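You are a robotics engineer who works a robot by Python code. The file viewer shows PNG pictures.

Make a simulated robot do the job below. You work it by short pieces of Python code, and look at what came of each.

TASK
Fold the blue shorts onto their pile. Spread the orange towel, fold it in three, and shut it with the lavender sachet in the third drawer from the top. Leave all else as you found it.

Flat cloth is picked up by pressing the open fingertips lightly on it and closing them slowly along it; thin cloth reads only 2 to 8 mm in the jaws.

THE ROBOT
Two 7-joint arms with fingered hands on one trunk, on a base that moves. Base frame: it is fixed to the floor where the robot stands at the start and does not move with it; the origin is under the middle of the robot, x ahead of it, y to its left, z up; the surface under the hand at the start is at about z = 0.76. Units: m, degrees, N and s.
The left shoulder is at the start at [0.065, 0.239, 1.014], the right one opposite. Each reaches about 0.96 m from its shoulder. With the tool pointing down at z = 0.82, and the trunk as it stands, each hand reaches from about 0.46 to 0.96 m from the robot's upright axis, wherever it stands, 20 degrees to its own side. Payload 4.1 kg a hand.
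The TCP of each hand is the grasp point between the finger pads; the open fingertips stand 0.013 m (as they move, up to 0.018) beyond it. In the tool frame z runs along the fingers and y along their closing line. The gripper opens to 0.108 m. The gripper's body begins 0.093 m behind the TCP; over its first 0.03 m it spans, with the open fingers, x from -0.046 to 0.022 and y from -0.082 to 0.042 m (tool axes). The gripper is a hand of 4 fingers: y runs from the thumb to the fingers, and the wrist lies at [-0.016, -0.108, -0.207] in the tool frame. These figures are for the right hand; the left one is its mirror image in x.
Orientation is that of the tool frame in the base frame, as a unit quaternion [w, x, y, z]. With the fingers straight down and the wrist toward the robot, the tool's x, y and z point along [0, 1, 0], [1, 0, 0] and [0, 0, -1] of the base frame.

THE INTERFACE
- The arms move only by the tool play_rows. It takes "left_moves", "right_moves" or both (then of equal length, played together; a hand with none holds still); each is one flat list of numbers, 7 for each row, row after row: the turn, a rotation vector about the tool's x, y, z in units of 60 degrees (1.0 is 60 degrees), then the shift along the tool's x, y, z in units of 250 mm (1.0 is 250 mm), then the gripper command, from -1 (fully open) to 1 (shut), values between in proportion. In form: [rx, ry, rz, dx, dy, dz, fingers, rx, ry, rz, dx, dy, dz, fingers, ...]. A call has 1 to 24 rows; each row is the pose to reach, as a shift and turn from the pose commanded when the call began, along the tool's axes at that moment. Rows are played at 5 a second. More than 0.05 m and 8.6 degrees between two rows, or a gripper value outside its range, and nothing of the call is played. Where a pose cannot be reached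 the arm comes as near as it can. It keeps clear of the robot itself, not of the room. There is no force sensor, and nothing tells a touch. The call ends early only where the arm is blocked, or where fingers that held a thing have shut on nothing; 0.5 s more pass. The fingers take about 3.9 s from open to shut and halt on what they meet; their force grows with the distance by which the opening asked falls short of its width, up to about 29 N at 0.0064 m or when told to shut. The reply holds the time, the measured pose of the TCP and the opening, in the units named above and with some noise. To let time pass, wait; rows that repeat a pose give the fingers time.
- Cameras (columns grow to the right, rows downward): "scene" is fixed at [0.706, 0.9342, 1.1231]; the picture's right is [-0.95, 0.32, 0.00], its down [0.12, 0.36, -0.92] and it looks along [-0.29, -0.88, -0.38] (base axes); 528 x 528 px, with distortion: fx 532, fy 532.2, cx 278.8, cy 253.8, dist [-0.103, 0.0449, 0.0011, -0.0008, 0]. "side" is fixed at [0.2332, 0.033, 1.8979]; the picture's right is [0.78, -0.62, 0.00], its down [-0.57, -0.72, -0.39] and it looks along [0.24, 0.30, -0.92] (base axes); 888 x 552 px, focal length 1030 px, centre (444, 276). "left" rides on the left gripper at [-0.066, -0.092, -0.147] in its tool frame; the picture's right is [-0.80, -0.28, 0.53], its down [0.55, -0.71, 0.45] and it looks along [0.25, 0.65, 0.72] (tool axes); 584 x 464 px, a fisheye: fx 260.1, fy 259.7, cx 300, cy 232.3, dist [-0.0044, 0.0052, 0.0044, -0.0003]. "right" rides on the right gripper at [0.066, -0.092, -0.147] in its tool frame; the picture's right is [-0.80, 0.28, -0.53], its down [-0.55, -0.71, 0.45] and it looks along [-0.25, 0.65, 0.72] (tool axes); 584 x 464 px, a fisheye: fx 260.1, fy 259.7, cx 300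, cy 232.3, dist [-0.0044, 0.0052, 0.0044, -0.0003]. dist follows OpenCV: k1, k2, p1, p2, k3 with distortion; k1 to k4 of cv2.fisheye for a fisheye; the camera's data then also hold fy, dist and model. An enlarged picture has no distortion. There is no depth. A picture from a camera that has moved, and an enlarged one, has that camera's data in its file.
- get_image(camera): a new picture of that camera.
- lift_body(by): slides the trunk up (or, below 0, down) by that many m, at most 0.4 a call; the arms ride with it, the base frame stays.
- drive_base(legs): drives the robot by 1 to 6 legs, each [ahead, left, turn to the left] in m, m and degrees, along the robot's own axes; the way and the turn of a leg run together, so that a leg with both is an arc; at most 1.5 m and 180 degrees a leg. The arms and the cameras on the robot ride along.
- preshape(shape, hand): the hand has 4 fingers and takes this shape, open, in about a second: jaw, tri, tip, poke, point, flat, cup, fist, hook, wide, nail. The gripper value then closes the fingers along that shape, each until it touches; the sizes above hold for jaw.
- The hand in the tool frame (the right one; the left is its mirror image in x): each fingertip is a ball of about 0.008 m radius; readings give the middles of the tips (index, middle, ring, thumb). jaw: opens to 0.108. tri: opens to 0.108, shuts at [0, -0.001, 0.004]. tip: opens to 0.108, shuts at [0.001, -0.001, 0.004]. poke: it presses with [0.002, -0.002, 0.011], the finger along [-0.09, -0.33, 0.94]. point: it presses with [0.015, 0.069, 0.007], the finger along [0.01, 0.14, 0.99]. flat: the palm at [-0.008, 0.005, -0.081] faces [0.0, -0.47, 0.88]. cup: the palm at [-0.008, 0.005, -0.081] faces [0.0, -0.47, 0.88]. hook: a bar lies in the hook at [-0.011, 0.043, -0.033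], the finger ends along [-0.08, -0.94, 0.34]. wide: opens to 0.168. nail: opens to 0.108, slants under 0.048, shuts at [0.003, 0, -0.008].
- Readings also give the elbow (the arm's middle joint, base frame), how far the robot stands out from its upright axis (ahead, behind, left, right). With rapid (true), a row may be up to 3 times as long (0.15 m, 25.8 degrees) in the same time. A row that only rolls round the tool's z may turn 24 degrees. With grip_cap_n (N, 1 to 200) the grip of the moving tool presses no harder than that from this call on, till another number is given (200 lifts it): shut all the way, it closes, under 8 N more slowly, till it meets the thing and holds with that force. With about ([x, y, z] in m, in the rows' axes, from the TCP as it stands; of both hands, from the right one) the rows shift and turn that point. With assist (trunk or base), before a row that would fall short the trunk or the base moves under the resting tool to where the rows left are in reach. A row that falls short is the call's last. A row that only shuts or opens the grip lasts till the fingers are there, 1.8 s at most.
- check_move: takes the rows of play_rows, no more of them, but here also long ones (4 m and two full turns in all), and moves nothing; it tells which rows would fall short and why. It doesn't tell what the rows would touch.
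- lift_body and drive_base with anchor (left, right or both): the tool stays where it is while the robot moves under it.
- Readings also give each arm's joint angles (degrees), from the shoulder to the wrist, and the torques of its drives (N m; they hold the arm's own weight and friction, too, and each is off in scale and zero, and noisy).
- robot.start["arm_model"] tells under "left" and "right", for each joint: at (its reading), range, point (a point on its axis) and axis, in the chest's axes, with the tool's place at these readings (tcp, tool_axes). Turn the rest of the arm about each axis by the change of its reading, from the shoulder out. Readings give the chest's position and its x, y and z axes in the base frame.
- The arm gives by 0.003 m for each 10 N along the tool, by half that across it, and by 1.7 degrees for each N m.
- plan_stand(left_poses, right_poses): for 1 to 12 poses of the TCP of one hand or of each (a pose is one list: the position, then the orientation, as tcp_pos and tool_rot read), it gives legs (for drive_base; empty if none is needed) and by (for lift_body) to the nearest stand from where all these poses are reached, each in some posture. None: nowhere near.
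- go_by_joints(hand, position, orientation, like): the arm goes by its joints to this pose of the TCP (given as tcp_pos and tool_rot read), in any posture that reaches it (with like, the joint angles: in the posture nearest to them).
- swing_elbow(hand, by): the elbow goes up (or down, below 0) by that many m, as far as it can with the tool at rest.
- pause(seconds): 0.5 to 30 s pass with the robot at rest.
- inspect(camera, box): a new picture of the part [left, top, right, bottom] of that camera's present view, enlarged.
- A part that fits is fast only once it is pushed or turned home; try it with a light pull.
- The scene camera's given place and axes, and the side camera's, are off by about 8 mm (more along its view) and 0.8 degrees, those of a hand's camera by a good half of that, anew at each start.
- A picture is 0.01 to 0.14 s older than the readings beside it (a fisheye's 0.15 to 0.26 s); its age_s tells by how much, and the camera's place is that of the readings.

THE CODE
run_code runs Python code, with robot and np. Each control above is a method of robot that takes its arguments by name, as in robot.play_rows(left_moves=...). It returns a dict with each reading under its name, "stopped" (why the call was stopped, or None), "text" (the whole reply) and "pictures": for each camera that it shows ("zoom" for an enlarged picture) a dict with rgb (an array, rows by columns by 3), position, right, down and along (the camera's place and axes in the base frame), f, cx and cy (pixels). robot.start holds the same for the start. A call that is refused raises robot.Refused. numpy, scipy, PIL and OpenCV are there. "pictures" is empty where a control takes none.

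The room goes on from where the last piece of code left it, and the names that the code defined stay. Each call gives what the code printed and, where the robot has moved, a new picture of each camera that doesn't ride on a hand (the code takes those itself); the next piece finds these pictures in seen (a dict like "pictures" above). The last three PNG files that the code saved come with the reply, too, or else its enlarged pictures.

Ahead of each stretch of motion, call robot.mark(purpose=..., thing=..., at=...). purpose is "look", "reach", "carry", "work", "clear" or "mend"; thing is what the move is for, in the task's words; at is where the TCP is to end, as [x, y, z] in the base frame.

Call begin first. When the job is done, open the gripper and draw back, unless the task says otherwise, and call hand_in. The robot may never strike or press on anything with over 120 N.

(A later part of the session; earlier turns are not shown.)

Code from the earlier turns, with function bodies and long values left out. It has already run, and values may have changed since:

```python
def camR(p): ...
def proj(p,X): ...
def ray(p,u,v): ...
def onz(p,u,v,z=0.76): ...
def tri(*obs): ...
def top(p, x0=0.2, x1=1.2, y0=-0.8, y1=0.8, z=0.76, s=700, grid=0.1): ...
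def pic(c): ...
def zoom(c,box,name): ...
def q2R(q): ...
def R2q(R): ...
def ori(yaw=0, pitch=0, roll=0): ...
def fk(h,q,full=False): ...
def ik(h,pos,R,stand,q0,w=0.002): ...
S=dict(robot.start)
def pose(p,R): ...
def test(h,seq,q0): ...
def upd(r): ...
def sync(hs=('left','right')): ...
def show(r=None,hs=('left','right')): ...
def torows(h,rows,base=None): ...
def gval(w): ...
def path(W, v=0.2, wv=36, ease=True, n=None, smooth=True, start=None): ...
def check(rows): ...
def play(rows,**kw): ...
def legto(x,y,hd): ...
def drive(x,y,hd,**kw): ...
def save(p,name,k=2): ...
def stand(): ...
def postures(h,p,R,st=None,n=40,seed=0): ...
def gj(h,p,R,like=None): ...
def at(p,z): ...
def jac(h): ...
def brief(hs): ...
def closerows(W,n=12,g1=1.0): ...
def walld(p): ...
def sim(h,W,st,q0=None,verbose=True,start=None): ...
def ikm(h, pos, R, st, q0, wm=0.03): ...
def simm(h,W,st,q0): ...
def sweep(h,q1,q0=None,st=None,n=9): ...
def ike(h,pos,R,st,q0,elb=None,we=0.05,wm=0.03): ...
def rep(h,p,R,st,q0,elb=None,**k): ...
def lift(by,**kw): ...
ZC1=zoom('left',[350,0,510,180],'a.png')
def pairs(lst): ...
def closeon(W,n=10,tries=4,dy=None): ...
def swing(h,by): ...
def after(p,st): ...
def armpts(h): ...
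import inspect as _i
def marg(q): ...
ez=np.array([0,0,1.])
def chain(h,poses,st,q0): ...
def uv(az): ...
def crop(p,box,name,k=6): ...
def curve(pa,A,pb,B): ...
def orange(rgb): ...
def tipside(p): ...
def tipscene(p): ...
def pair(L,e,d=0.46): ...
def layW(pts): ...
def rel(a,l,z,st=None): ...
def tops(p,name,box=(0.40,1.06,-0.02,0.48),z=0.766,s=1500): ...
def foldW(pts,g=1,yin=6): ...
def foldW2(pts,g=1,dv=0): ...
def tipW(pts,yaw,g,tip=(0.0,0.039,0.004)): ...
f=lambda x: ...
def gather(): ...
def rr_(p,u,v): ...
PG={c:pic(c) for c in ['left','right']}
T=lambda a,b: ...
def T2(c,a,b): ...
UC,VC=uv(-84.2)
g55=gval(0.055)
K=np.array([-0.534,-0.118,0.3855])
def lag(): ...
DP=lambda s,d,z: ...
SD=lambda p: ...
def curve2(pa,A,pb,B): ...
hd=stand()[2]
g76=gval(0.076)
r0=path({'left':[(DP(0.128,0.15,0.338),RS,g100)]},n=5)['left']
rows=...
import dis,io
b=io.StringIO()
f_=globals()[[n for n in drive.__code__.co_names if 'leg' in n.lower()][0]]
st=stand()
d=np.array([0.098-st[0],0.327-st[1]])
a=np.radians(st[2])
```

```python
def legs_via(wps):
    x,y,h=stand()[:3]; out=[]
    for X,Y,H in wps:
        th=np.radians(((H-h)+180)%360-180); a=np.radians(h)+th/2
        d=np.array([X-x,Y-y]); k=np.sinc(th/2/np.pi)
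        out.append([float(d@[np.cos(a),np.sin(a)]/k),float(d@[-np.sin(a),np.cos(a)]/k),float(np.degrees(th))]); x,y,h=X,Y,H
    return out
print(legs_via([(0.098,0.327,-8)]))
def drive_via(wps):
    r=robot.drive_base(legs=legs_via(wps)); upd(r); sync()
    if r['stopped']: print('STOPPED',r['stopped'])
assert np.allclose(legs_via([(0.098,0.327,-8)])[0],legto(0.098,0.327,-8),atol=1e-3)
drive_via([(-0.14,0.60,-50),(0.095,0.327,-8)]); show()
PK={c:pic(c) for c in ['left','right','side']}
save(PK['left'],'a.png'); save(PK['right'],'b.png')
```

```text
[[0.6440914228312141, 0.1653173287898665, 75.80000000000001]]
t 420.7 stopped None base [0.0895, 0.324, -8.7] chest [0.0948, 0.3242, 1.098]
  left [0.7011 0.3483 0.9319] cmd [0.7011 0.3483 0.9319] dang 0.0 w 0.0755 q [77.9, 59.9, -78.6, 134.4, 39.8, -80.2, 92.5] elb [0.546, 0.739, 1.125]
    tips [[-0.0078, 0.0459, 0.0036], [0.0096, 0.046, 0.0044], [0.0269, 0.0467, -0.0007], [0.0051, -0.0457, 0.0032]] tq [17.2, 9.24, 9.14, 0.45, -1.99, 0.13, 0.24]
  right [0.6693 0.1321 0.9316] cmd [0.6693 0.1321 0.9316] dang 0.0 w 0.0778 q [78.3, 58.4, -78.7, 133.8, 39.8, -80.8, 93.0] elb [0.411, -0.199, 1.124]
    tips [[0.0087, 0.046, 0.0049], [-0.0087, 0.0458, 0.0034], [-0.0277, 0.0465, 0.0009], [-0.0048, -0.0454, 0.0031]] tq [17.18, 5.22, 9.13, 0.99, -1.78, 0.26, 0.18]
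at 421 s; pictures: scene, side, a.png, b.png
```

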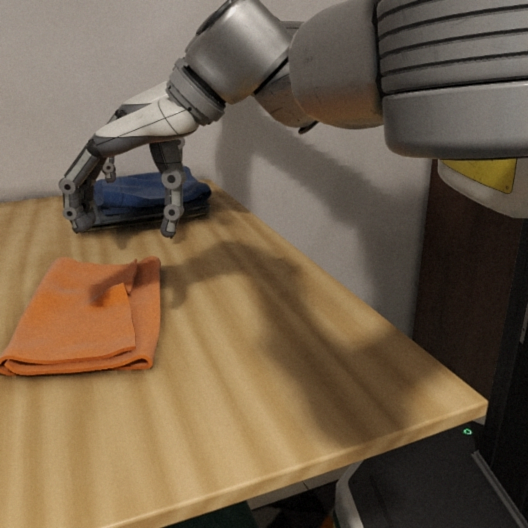

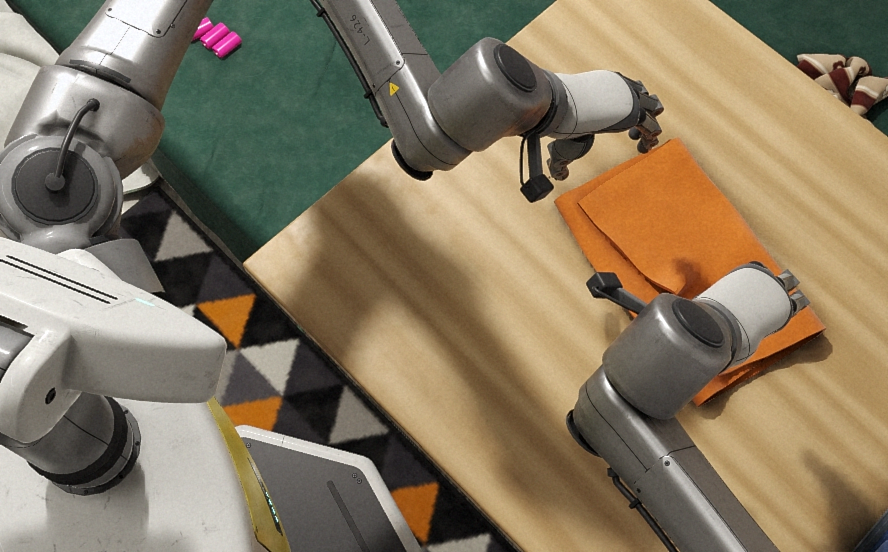

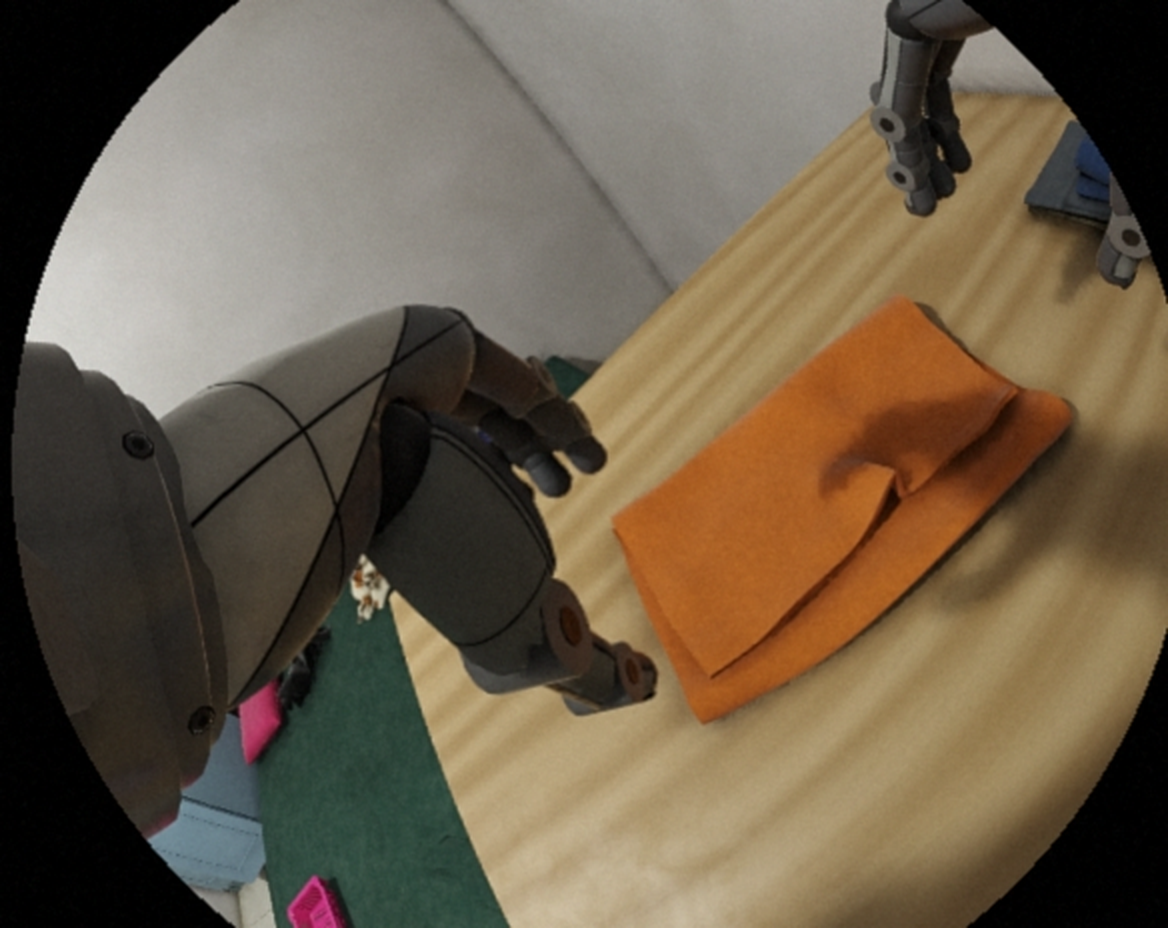

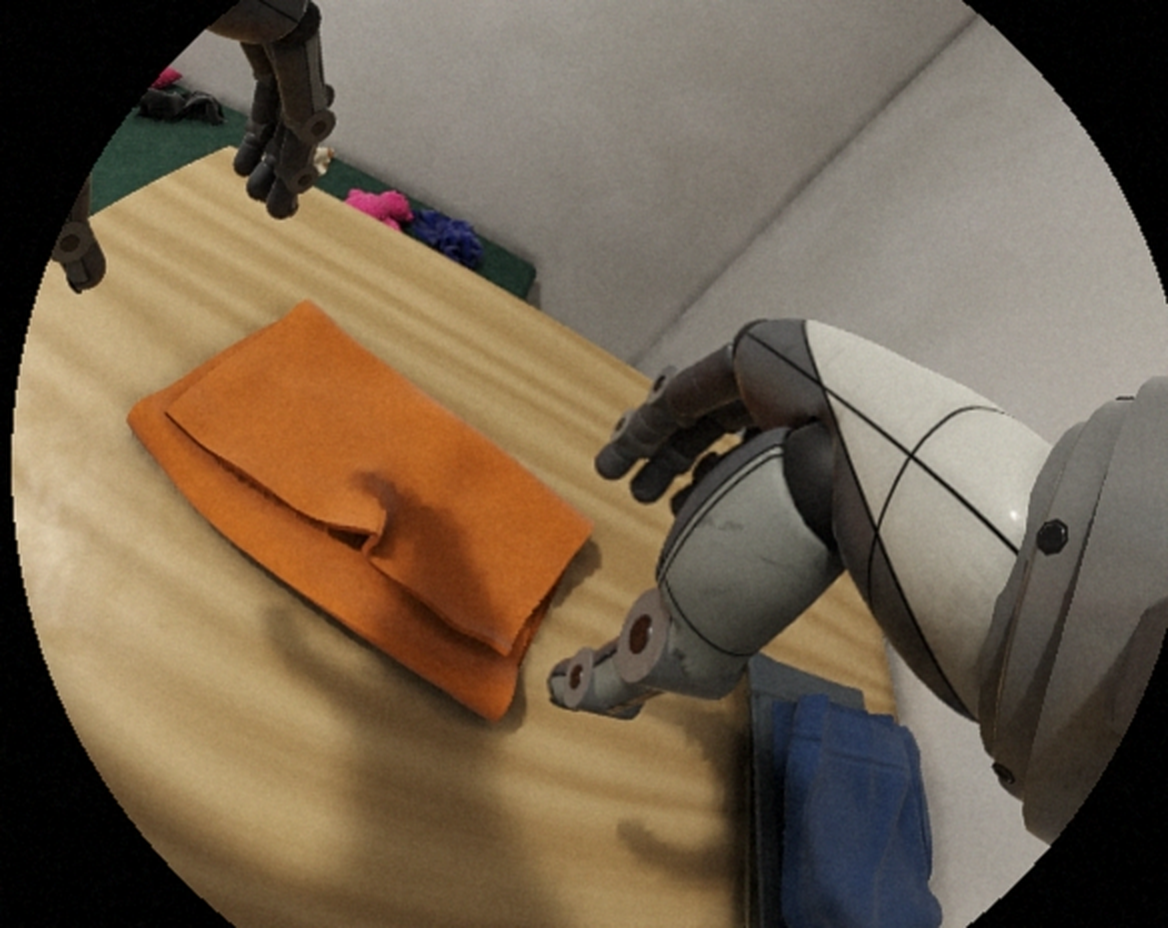

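```python
Lp,Rp=PK['left'],PK['right']
print('L',[np.round(onz(Lp,u/2,v/2,0.783),3) for u,v in [(612,520),(680,470),(780,385),(850,332),(900,297)]])
print('R',[np.round(onz(Rp,u/2,v/2,0.783),3) for u,v in [(305,299),(350,337),(450,412),(530,470),(595,523)]])
print('side',[np.round(onz(PK['side'],u,v,0.783)+[0.005,-0.003,0],3) for u,v in [(680,138),(700,170),(750,228),(826,329)]])
```

```text
L [array([0.871, 0.36 , 0.783]), array([0.859, 0.294, 0.783]), array([0.849, 0.192, 0.783]), array([0.835, 0.121, 0.783]), array([0.821, 0.068, 0.783])]
R [array([0.866, 0.361, 0.783]), array([0.858, 0.308, 0.783]), array([0.848, 0.208, 0.783]), array([0.841, 0.132, 0.783]), array([0.828, 0.067, 0.783])]
side [array([0.872, 0.36 , 0.783]), array([0.86 , 0.312, 0.783]), array([0.853, 0.218, 0.783]), array([0.83 , 0.072, 0.783])]
at 421 s; pictures: none, as the robot has not moved
```

```python
AZ=-7; U,V=uv(AZ)
PL3=np.array([0.851,0.313,0]); PR3=np.array([0.828,0.120,0])
def gW(z,p,g,du=0,dv=0): return {'left':(PL3+du*U+dv*V+z*ez,ori(AZ-6,p,0),g),'right':(PR3+du*U-dv*V+z*ez,ori(AZ+6,p,0),g)}
def cat(*ws): return {h:[w[h] for w in ws] for h in ['left','right']}
W=cat(gW(0.86,-5,g55,-0.03),gW(0.81,-10,g55),gW(0.7785,-10,g55))
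rows=path(W,v=0.14); c=check(rows)
if 'short' not in c['text']:
    robot.mark(purpose='reach',thing='folded orange towel',at=list(W['left'][-1][0]))
    play(rows); brief(['left','right'])
    ZL=zoom('left',[240,170,440,370],'a.png'); ZR=zoom('right',[144,170,344,370],'b.png'); ZC=zoom('scene',[0,250,160,400],'c.png')
```

```text
11 rows: every row is in reach
left fingertips at the last pose, as now bent (base frame): [[0.893, 0.294, 0.766], [0.897, 0.312, 0.766], [0.903, 0.328, 0.77], [0.808, 0.327, 0.783]]
right fingertips at the last pose, as now bent (base frame): [[0.873, 0.126, 0.765], [0.873, 0.108, 0.765], [0.873, 0.089, 0.768], [0.784, 0.114, 0.782]]
l cmd [0.851  0.313  0.7785] d [ 0.8 -0.9  0.6] ang [-0.2  0.1 -0.2] w 0.0552 tipz [3.1, 3.5, -0.6, 3.3] tipy [34.6, 36.0, 36.2, -35.9] tq [20.85, 9.47, 8.54, 0.7, -1.28, 0.47, 0.29]
r cmd [0.828  0.12   0.7785] d [ 0.6 -0.7  0.2] ang [ 0.2 -0.   0.1] w 0.0559 tipz [4.3, 3.8, 0.8, 1.8] tipy [35.0, 34.9, 36.2, -36.1] tq [21.77, 6.94, 8.93, 1.71, -1.07, 0.49, 0.22]
at 424 s; pictures: scene, side, a.png, b.png, c.png
```

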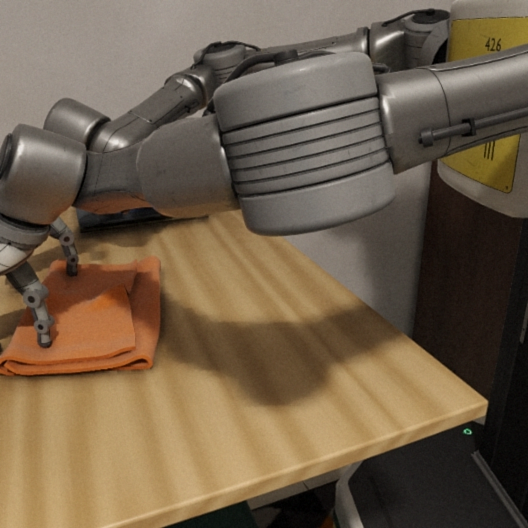

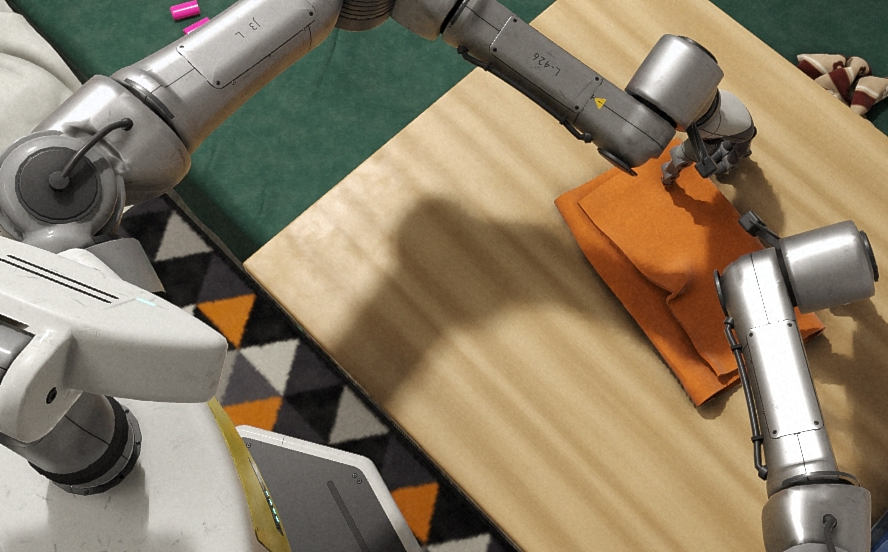

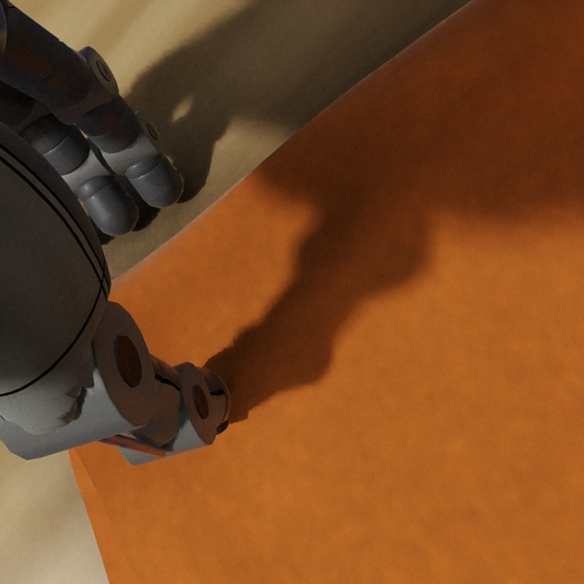

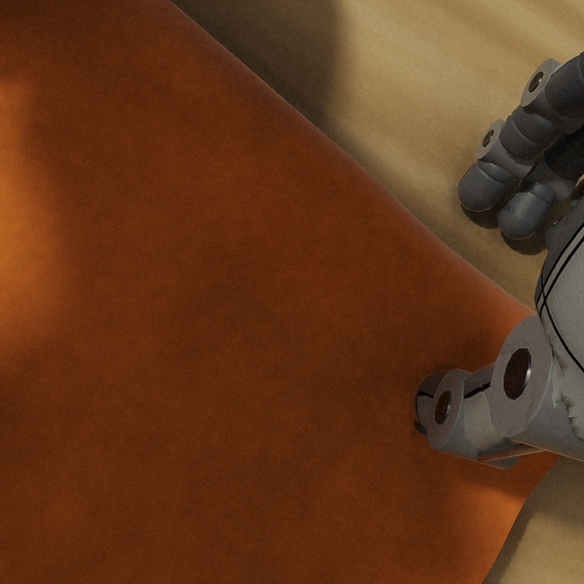

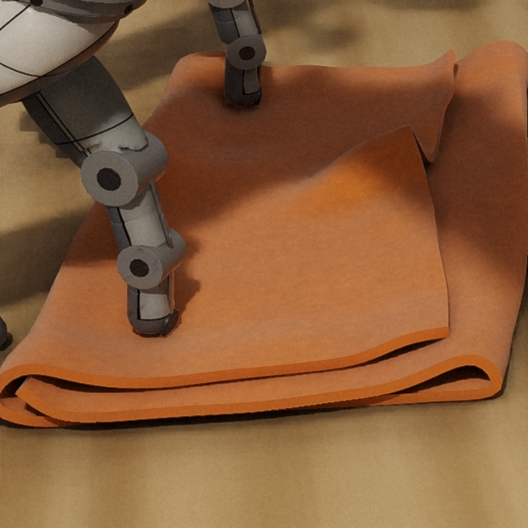

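```python
n=11
ws=[gW(0.7775-0.0008*i/n,-10-7*(i/n)**1.5,g55+(1-g55)*min(1,i/(n-1))) for i in range(1,n+1)]
play(cat(*ws)); brief(['left','right'])
w=ws[-1]
closeon({h:(w[h][0],w[h][1]) for h in w},n=3); brief(['left','right'])
ZL=zoom('left',[240,170,440,370],'a.png'); ZR=zoom('right',[144,170,344,370],'b.png'); ZC=zoom('scene',[0,250,160,400],'c.png')
```

```text
l cmd [0.851  0.313  0.7767] d [ 1.1 -0.4  0.6] ang [-0.1 -0.2  0. ] w 0.0113 tipz [3.8, 4.6, 0.4, 0.0] tipy [13.0, 15.6, 10.4, -6.2] tq [21.44, 9.1, 8.16, 0.96, -0.95, 0.19, 0.18]
r cmd [0.828  0.12   0.7767] d [ 1.2 -0.6  0.3] ang [-0.2 -0.  -0. ] w 0.0133 tipz [4.4, 5.1, 1.2, -1.2] tipy [12.9, 17.3, 12.4, -5.0] tq [22.0, 6.36, 7.97, 0.81, -1.03, 0.25, 0.16]
l cmd [0.851  0.313  0.7767] d [ 0.8 -0.7  0.7] ang [-0.  -0.1 -0.2] w 0.0092 tipz [5.0, 4.9, 0.9, 0.0] tipy [14.0, 15.4, 9.4, -6.2] tq [20.92, 11.24, 7.98, 0.77, -1.17, 0.04, 0.26]
r cmd [0.828  0.12   0.7767] d [ 1.3 -1.   0.8] ang [-0.1 -0.1  0. ] w 0.0098 tipz [4.5, 5.5, 0.7, -0.9] tipy [13.8, 16.3, 11.5, -4.6] tq [22.13, 5.95, 7.97, 1.32, -0.65, 0.21, 0.14]
at 428 s; pictures: scene, side, a.png, b.png, c.png
```

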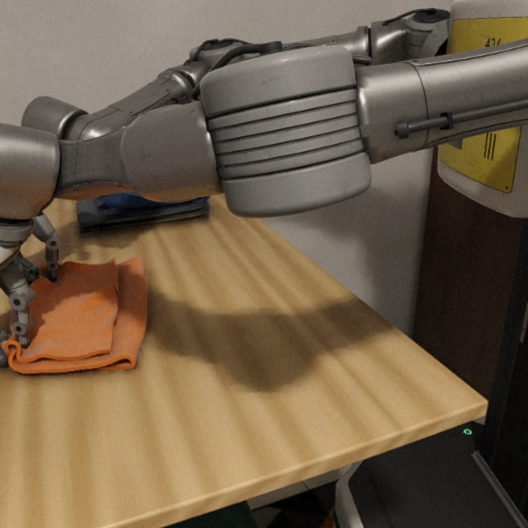

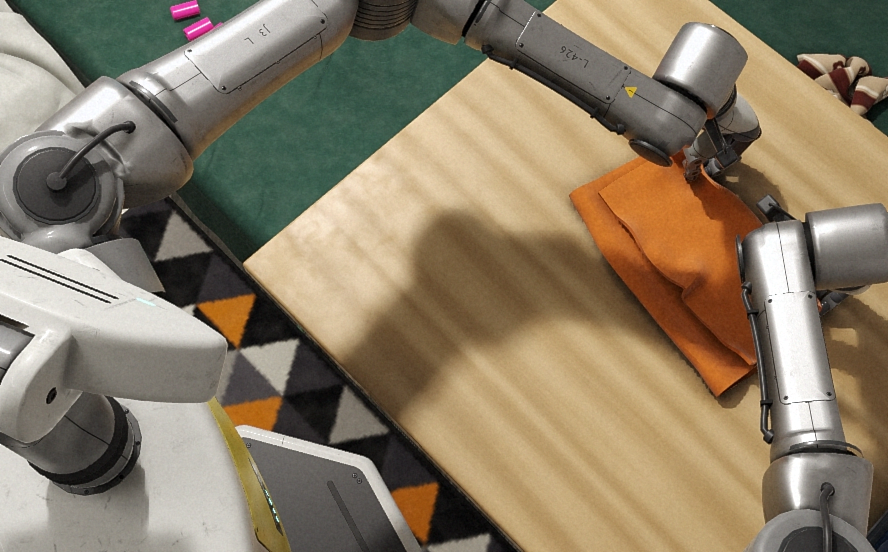

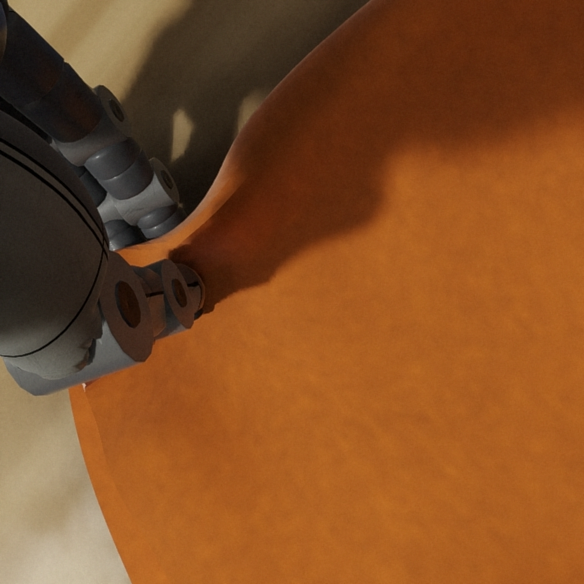

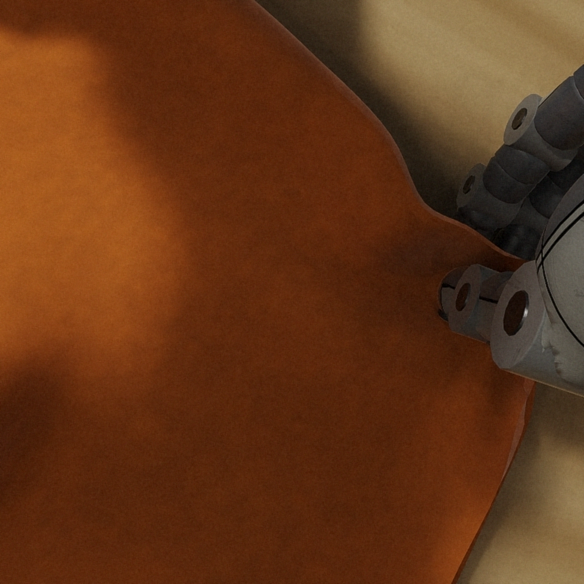

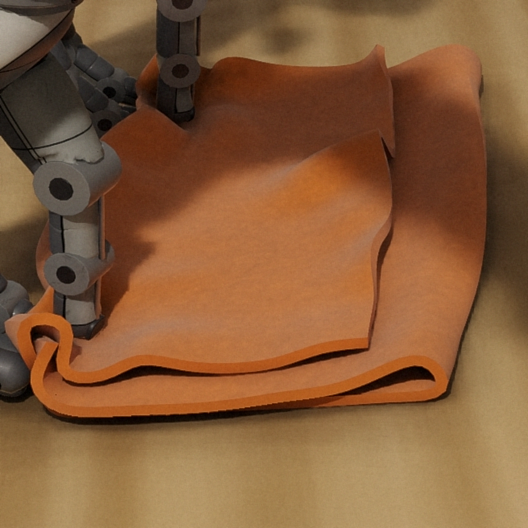

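```python
W=cat(gW(0.80,-17,1,-0.004),gW(0.86,-14,1,-0.04,0.001),gW(0.925,-10,1,-0.105,0.002),gW(0.985,-6,1,-0.15,0.002))
rows=path(W,v=0.11); c=check(rows)
if 'short' not in c['text']:
    robot.mark(purpose='carry',thing='folded orange towel',at=list(DP(0.29,0.2,0.345)))
    play(rows); show()
    PK={c:pic(c) for c in ['left','right']}
    save(PK['left'],'a.png'); save(PK['right'],'b.png'); ZC=zoom('scene',[30,110,290,370],'c.png')
```

```text
14 rows: every row is in reach
left fingertips at the last pose, as now bent (base frame): [[0.714, 0.322, 0.978], [0.719, 0.339, 0.978], [0.717, 0.356, 0.982], [0.696, 0.332, 0.985]]
right fingertips at the last pose, as now bent (base frame): [[0.693, 0.142, 0.979], [0.695, 0.125, 0.977], [0.69, 0.106, 0.982], [0.675, 0.137, 0.985]]
t 431.8 stopped None base [0.0894, 0.3239, -8.7] chest [0.0959, 0.3236, 1.0985]
  left [0.7023 0.3319 0.9847] cmd [0.7024 0.3333 0.985 ] dang 0.26 w 0.0099 q [88.8, 57.4, -73.5, 125.1, 68.7, -82.4, 84.5] elb [0.557, 0.705, 1.183]
    tips [[-0.0022, 0.0143, 0.0037], [0.0101, 0.0141, 0.0053], [0.0274, 0.0079, 0.0013], [-0.0021, -0.0062, 0.0]] tq [18.88, 8.85, 9.36, -0.66, -2.04, 0.11, 0.3]
  right [0.6798 0.1349 0.9845] cmd [0.6789 0.1363 0.985 ] dang 0.33 w 0.0088 q [88.7, 57.7, -73.7, 123.8, 69.1, -80.1, 80.3] elb [0.423, -0.178, 1.183]
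    tips [[0.0047, 0.0142, 0.0043], [-0.0085, 0.0152, 0.0052], [-0.0269, 0.0083, 0.0002], [0.0023, -0.0046, -0.0009]] tq [19.36, 6.4, 10.47, -0.53, -1.66, 0.24, 0.22]
at 433 s; pictures: scene, side, a.png, b.png, c.png
```

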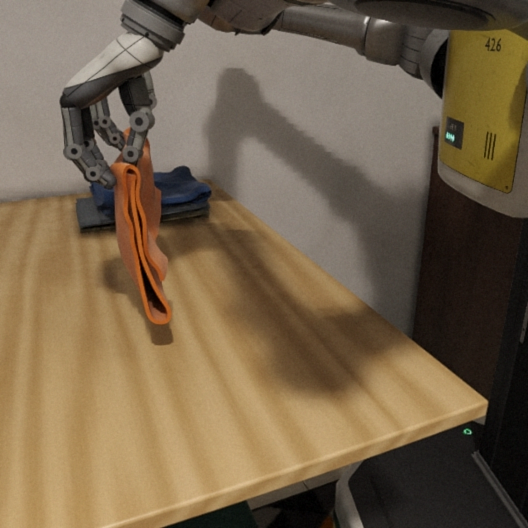

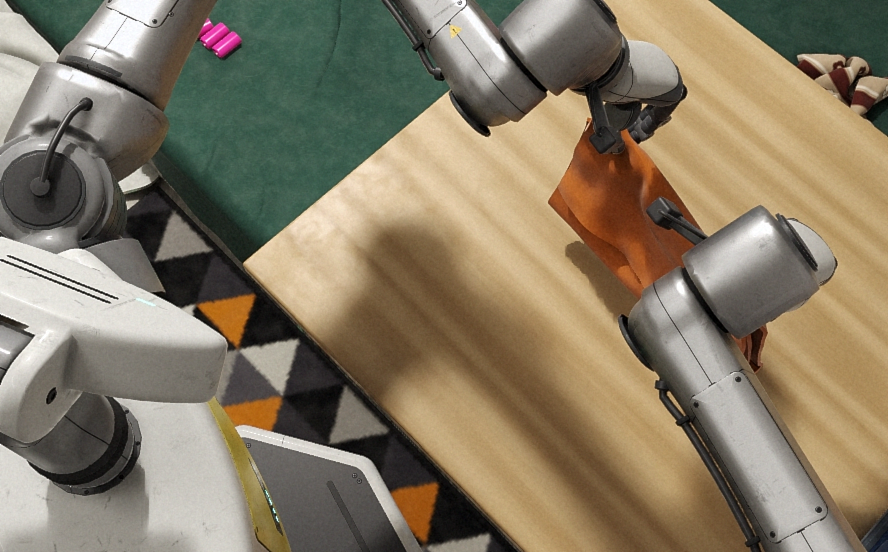

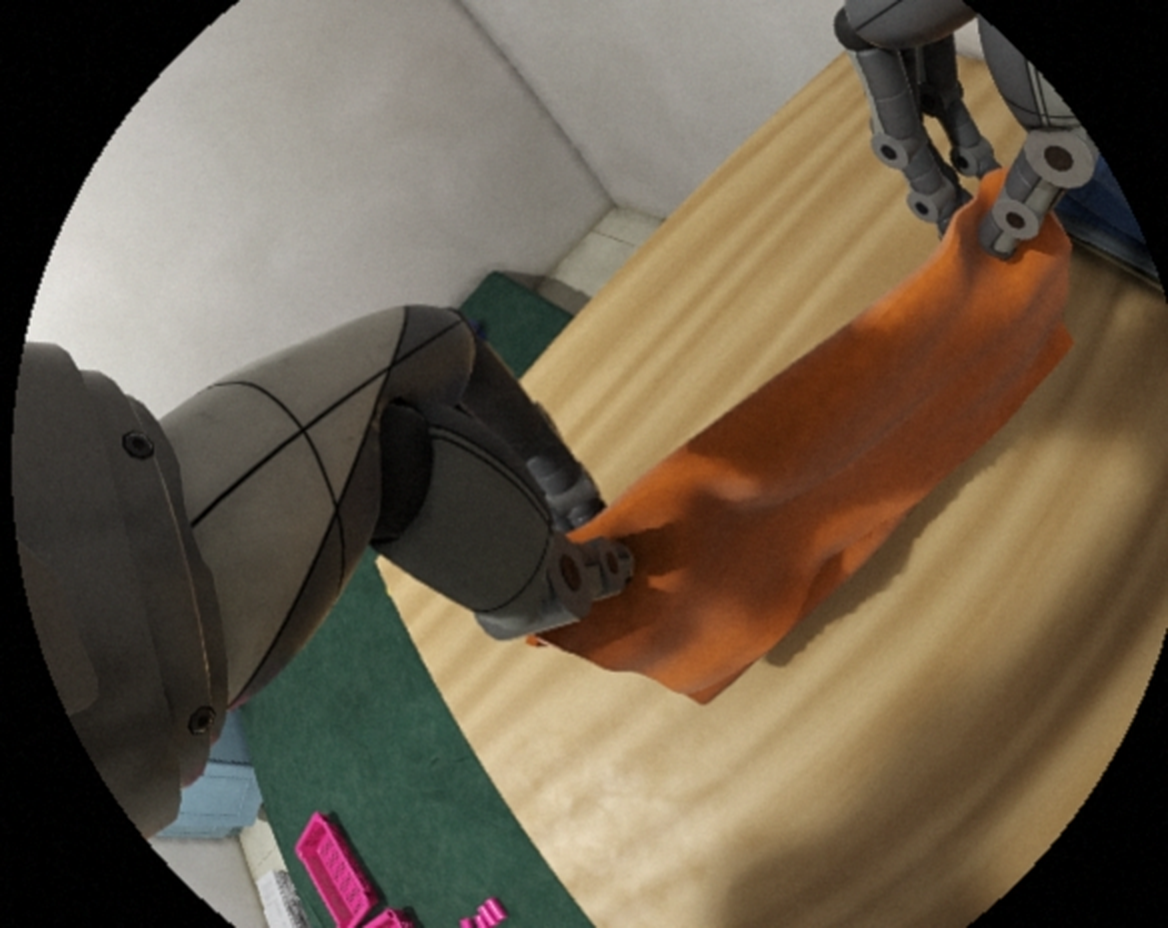

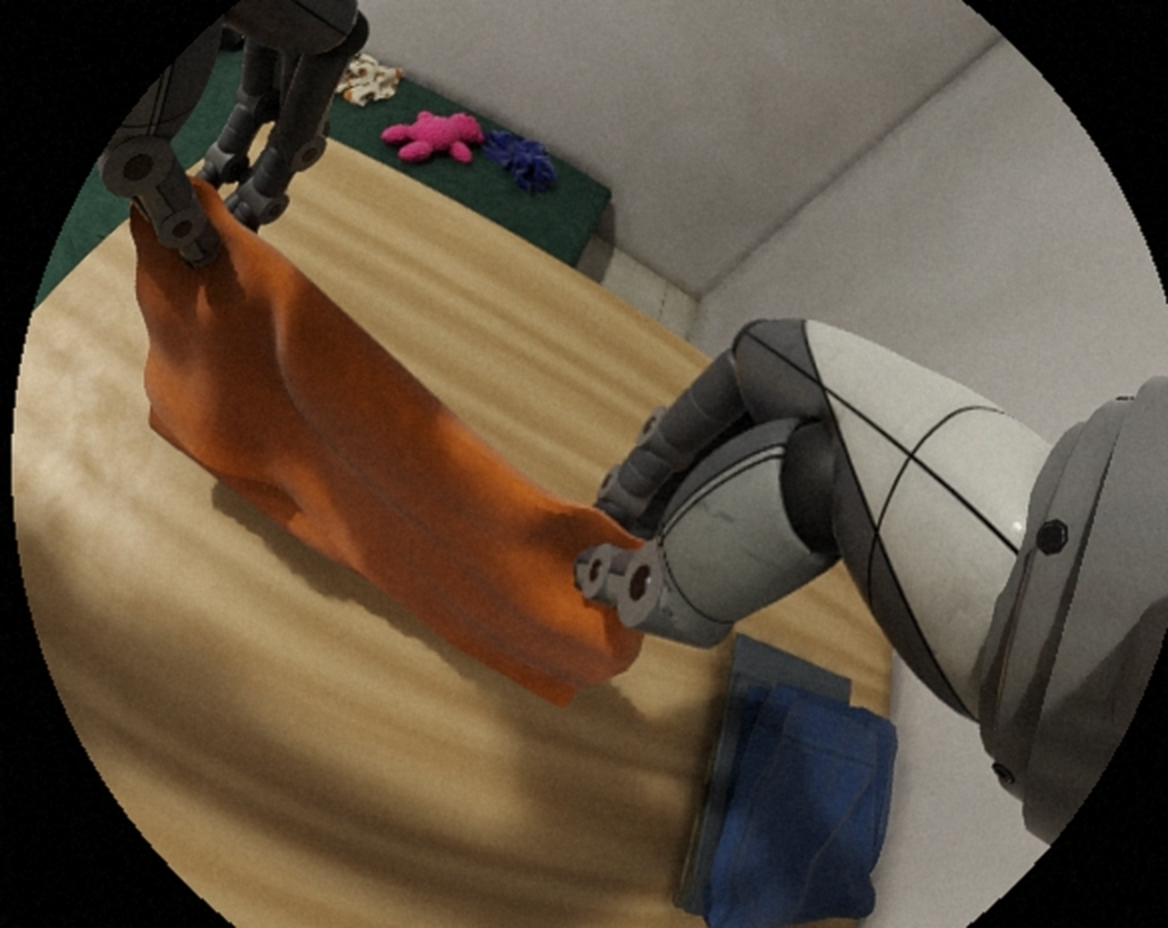

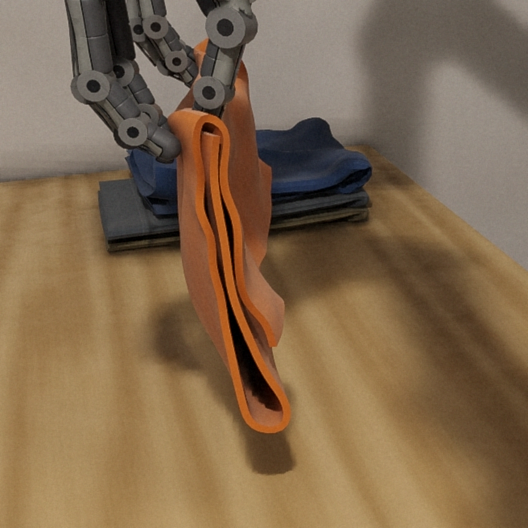

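```python
def planeline(pa,a1,a2,pb,b1,b2):
    n1=np.cross(rr_(pa,*a1),rr_(pa,*a2)); n2=np.cross(rr_(pb,*b1),rr_(pb,*b2))
    o1=np.array(pa['position']); o2=np.array(pb['position'])
    for y in [-0.1,0.1,0.3,0.6]:
        A=np.array([n1,n2,[0,1,0]]); print(np.round(np.linalg.solve(A,[n1@o1,n2@o2,y]),3))
planeline(ZC1,(200,201),(520,30),PG['right'],(500,398),(501,448))
for z in [0.8,0.85,0.9]: print(z,np.round(onz(ZC1,200,201,z),2),np.round(onz(ZC1,520,30,z),2),np.round(onz(PG['right'],501,448,z),2))
ZP=zoom('scene',[150,150,230,230],'a.png'); ZQ=zoom('right',[330,300,470,464],'b.png')
crop(PG['right'],(440,340,584,464),'c.png',6)
```

```text
[ 0.473 -0.1    1.266]
[2.732 0.1   1.914]
[4.992 0.3   2.562]
[8.381 0.6   3.534]
0.8 [-1.15 -0.23  0.8 ] [-1.18  0.29  0.8 ] [-1.28  0.06  0.8 ]
0.85 [-0.98 -0.15  0.85] [-1.01  0.31  0.85] [-1.11  0.08  0.85]
0.9 [-0.81 -0.08  0.9 ] [-0.83  0.34  0.9 ] [-0.94  0.11  0.9 ]
at 433 s; pictures: a.png, b.png, c.png
```

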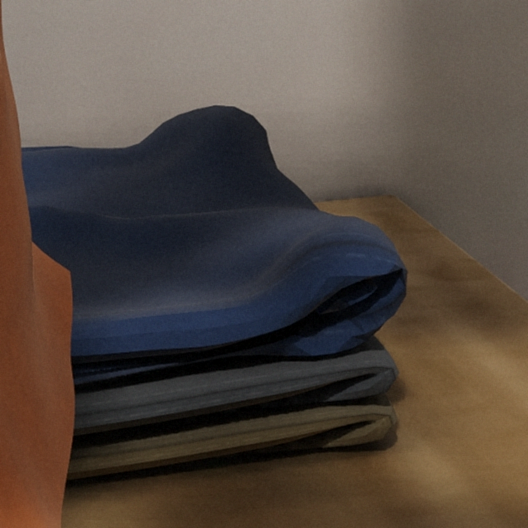

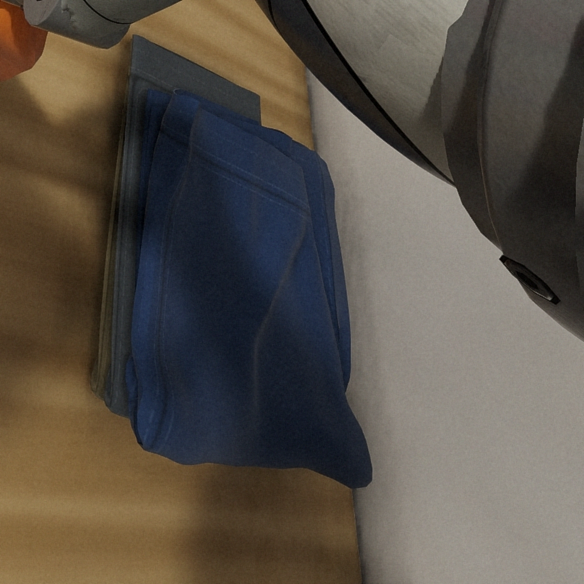

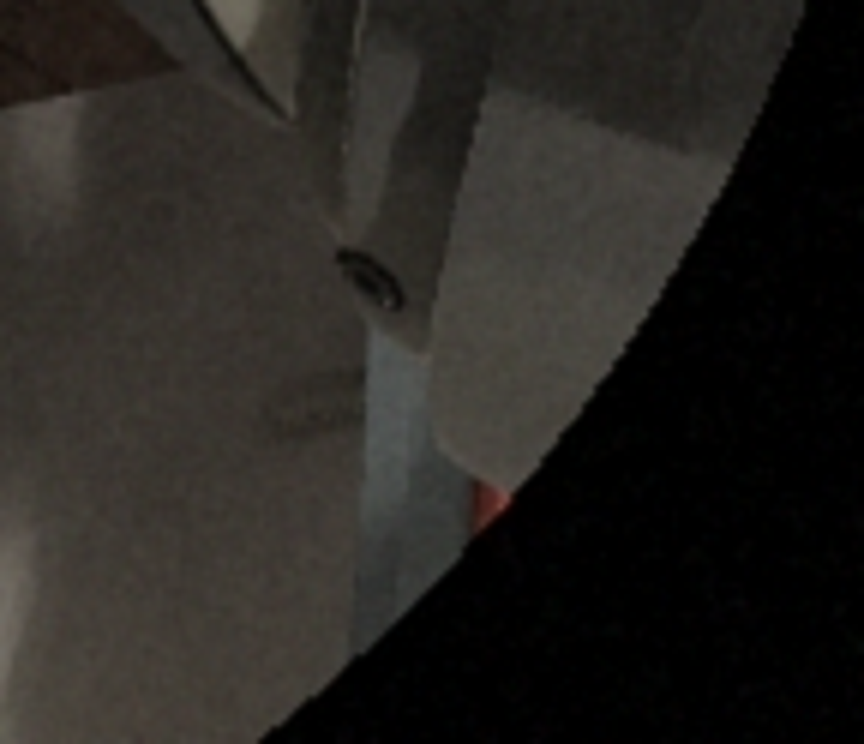

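```python
robot.mark(purpose='carry',thing='folded orange towel',at=list(DP(0.25,0.2,0.345)))
drive_via([(-0.14,0.60,-50),(-0.52,0.68,-104)]); show()
PM={c:pic(c) for c in ['left','right']}
save(PM['left'],'a.png'); save(PM['right'],'b.png')
for h in ['left','right']: print(h,SD(np.array(S[h+'_tcp_pos'])))
```

```text
t 438.7 stopped None base [-0.5234, 0.6749, -103.2] chest [-0.5349, 0.6652, 1.0946]
  left [-0.5658  0.0665  0.984 ] cmd [-0.5658  0.0665  0.984 ] dang 0.0 w 0.0095 q [89.0, 59.2, -72.8, 127.2, 69.1, -82.6, 85.1] elb [-0.171, 0.187, 1.187]
    tips [[-0.0003, 0.0141, 0.0051], [0.0108, 0.0147, 0.0035], [0.0271, 0.0062, 0.0], [-0.0018, -0.0042, 0.0003]] tq [18.01, 10.21, 9.86, -0.76, -1.98, 0.38, 0.2]
  right [-0.761   0.1057  0.984 ] cmd [-0.761   0.1057  0.984 ] dang 0.0 w 0.0034 q [89.9, 57.3, -73.3, 125.2, 69.3, -81.6, 82.2] elb [-1.048, 0.385, 1.189]
    tips [[0.0109, 0.012, 0.0051], [-0.0113, 0.014, 0.0053], [-0.027, 0.0063, 0.0009], [0.0021, -0.0055, 0.0014]] tq [19.43, 4.95, 10.34, -0.26, -1.62, 0.18, 0.11]
left (np.float64(0.2), np.float64(0.075), np.float64(0.984))
right (np.float64(0.391), np.float64(0.016), np.float64(0.984))
at 439 s; pictures: scene, side, a.png, b.png
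```

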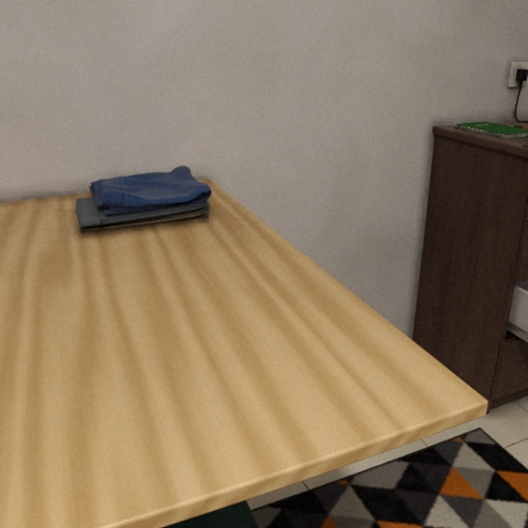

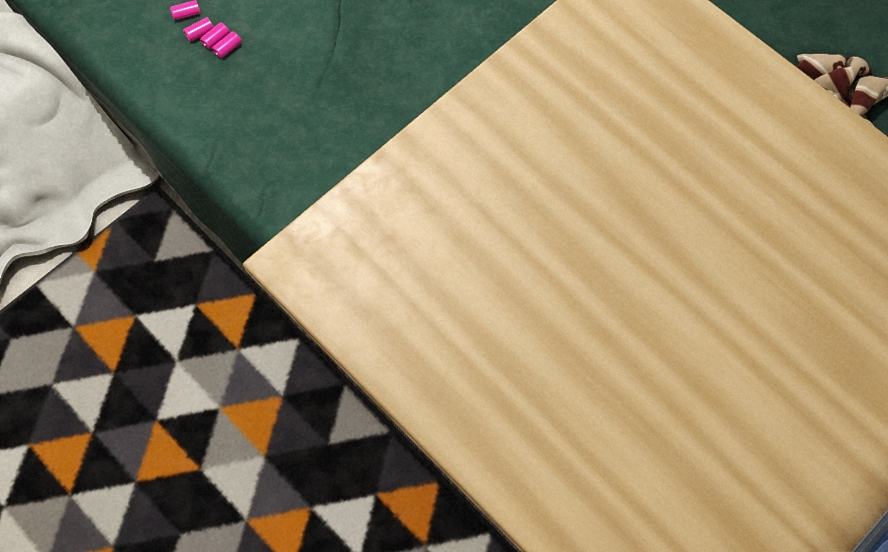

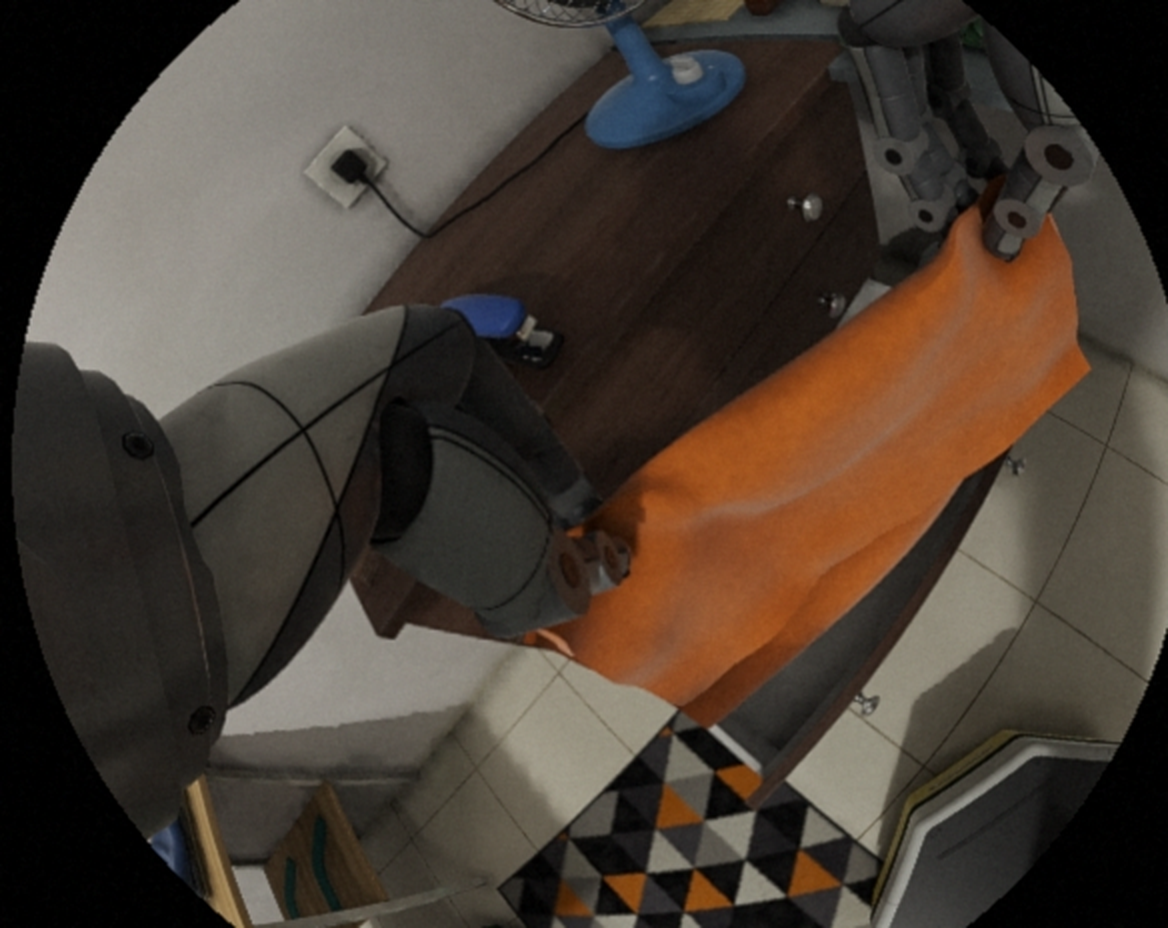

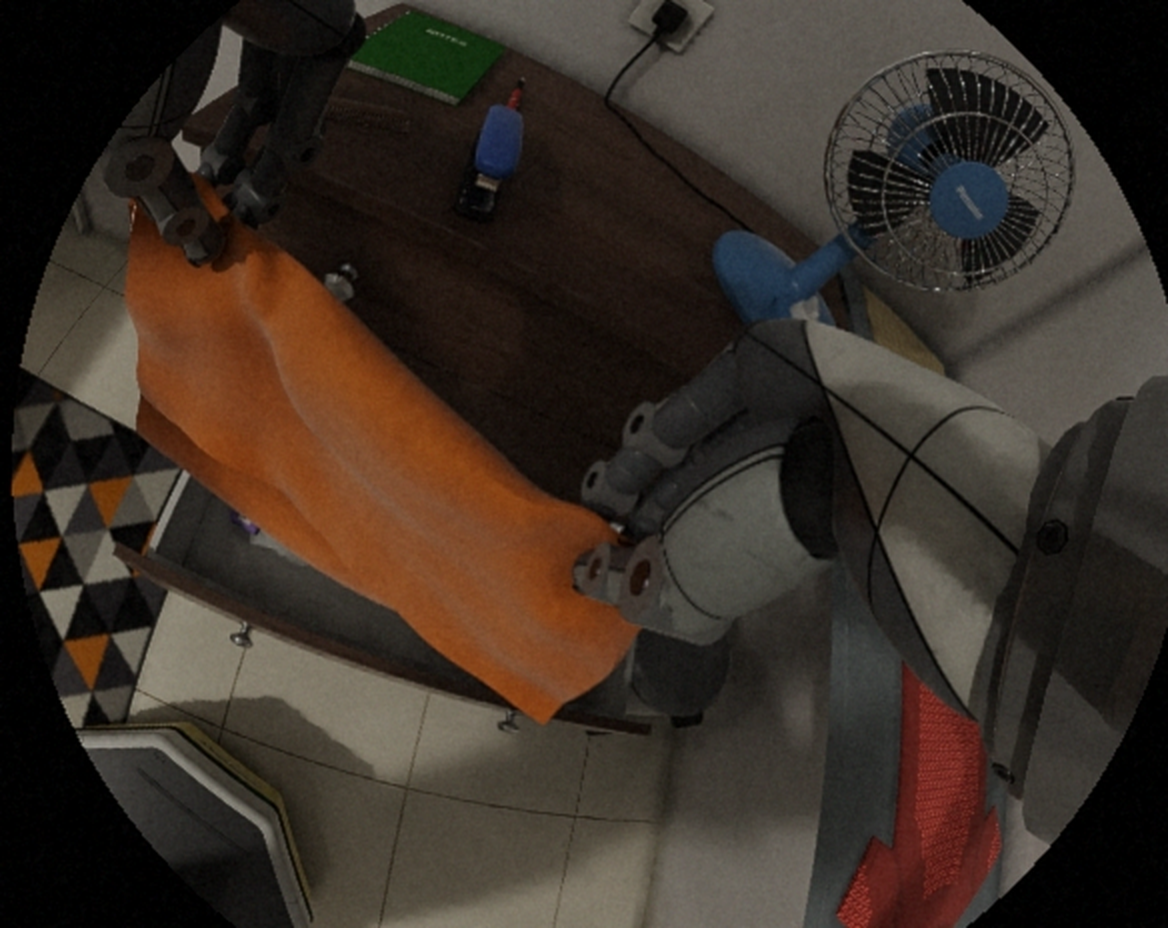

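```python
Lp,Rp=PM['left'],PM['right']
planeline(ZC1,(200,201),(520,30),Rp,(416,300),(402.5,462))
for z in [0.78,0.8,0.82]: print(z,np.round(onz(Rp,416,300,z),3),np.round(onz(Rp,402.5,462,z),3))
print('knobs',SD(onz(Lp,870/2,705/2,0.3855)),SD(onz(Rp,240/2,639/2,0.3855)),SD(onz(Lp,1019/2,466/2,0.3855)),SD(onz(Rp,508/2,725/2,0.3855)))
print('expected',SD(K-0.305*UC))
print('panel corner',SD(onz(Lp,755/2,808/2,0.483)),SD(onz(Rp,113/2,550/2,0.483)),SD(onz(Rp,650/2,733/2,0.483)))
print('packet bottom',SD(tri((Lp,710/2,727/2),(Rp,137/2,432/2))[0]),SD(tri((Lp,1090/2,370/2),(Rp,545/2,724/2))[0]))
ZR=zoom('right',[240,200,380,340],'a.png'); ZL=zoom('left',[440,50,560,170],'b.png')
```

```text
[-1.107 -0.1    0.816]
[-1.141  0.1    0.809]
[-1.175  0.3    0.802]
[-1.226  0.6    0.792]
0.78 [-1.16 -0.07  0.78] [-1.207  0.308  0.78 ]
0.8 [-1.134 -0.056  0.8  ] [-1.178  0.301  0.8  ]
0.82 [-1.108 -0.043  0.82 ] [-1.149  0.293  0.82 ]
knobs (np.float64(0.184), np.float64(-0.039), np.float64(0.385)) (np.float64(0.192), np.float64(-0.044), np.float64(0.385)) (np.float64(0.584), np.float64(-0.039), np.float64(0.386)) (np.float64(0.594), np.float64(-0.041), np.float64(0.385))
expected (np.float64(0.187), np.float64(-0.043), np.float64(0.386))
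panel corner (np.float64(0.003), np.float64(-0.015), np.float64(0.483)) (np.float64(0.011), np.float64(-0.015), np.float64(0.483)) (np.float64(0.778), np.float64(-0.014), np.float64(0.483))
packet bottom (np.float64(0.136), np.float64(0.043), np.float64(0.81)) (np.float64(0.426), np.float64(-0.041), np.float64(0.883))
at 442 s; pictures: a.png, b.png
```

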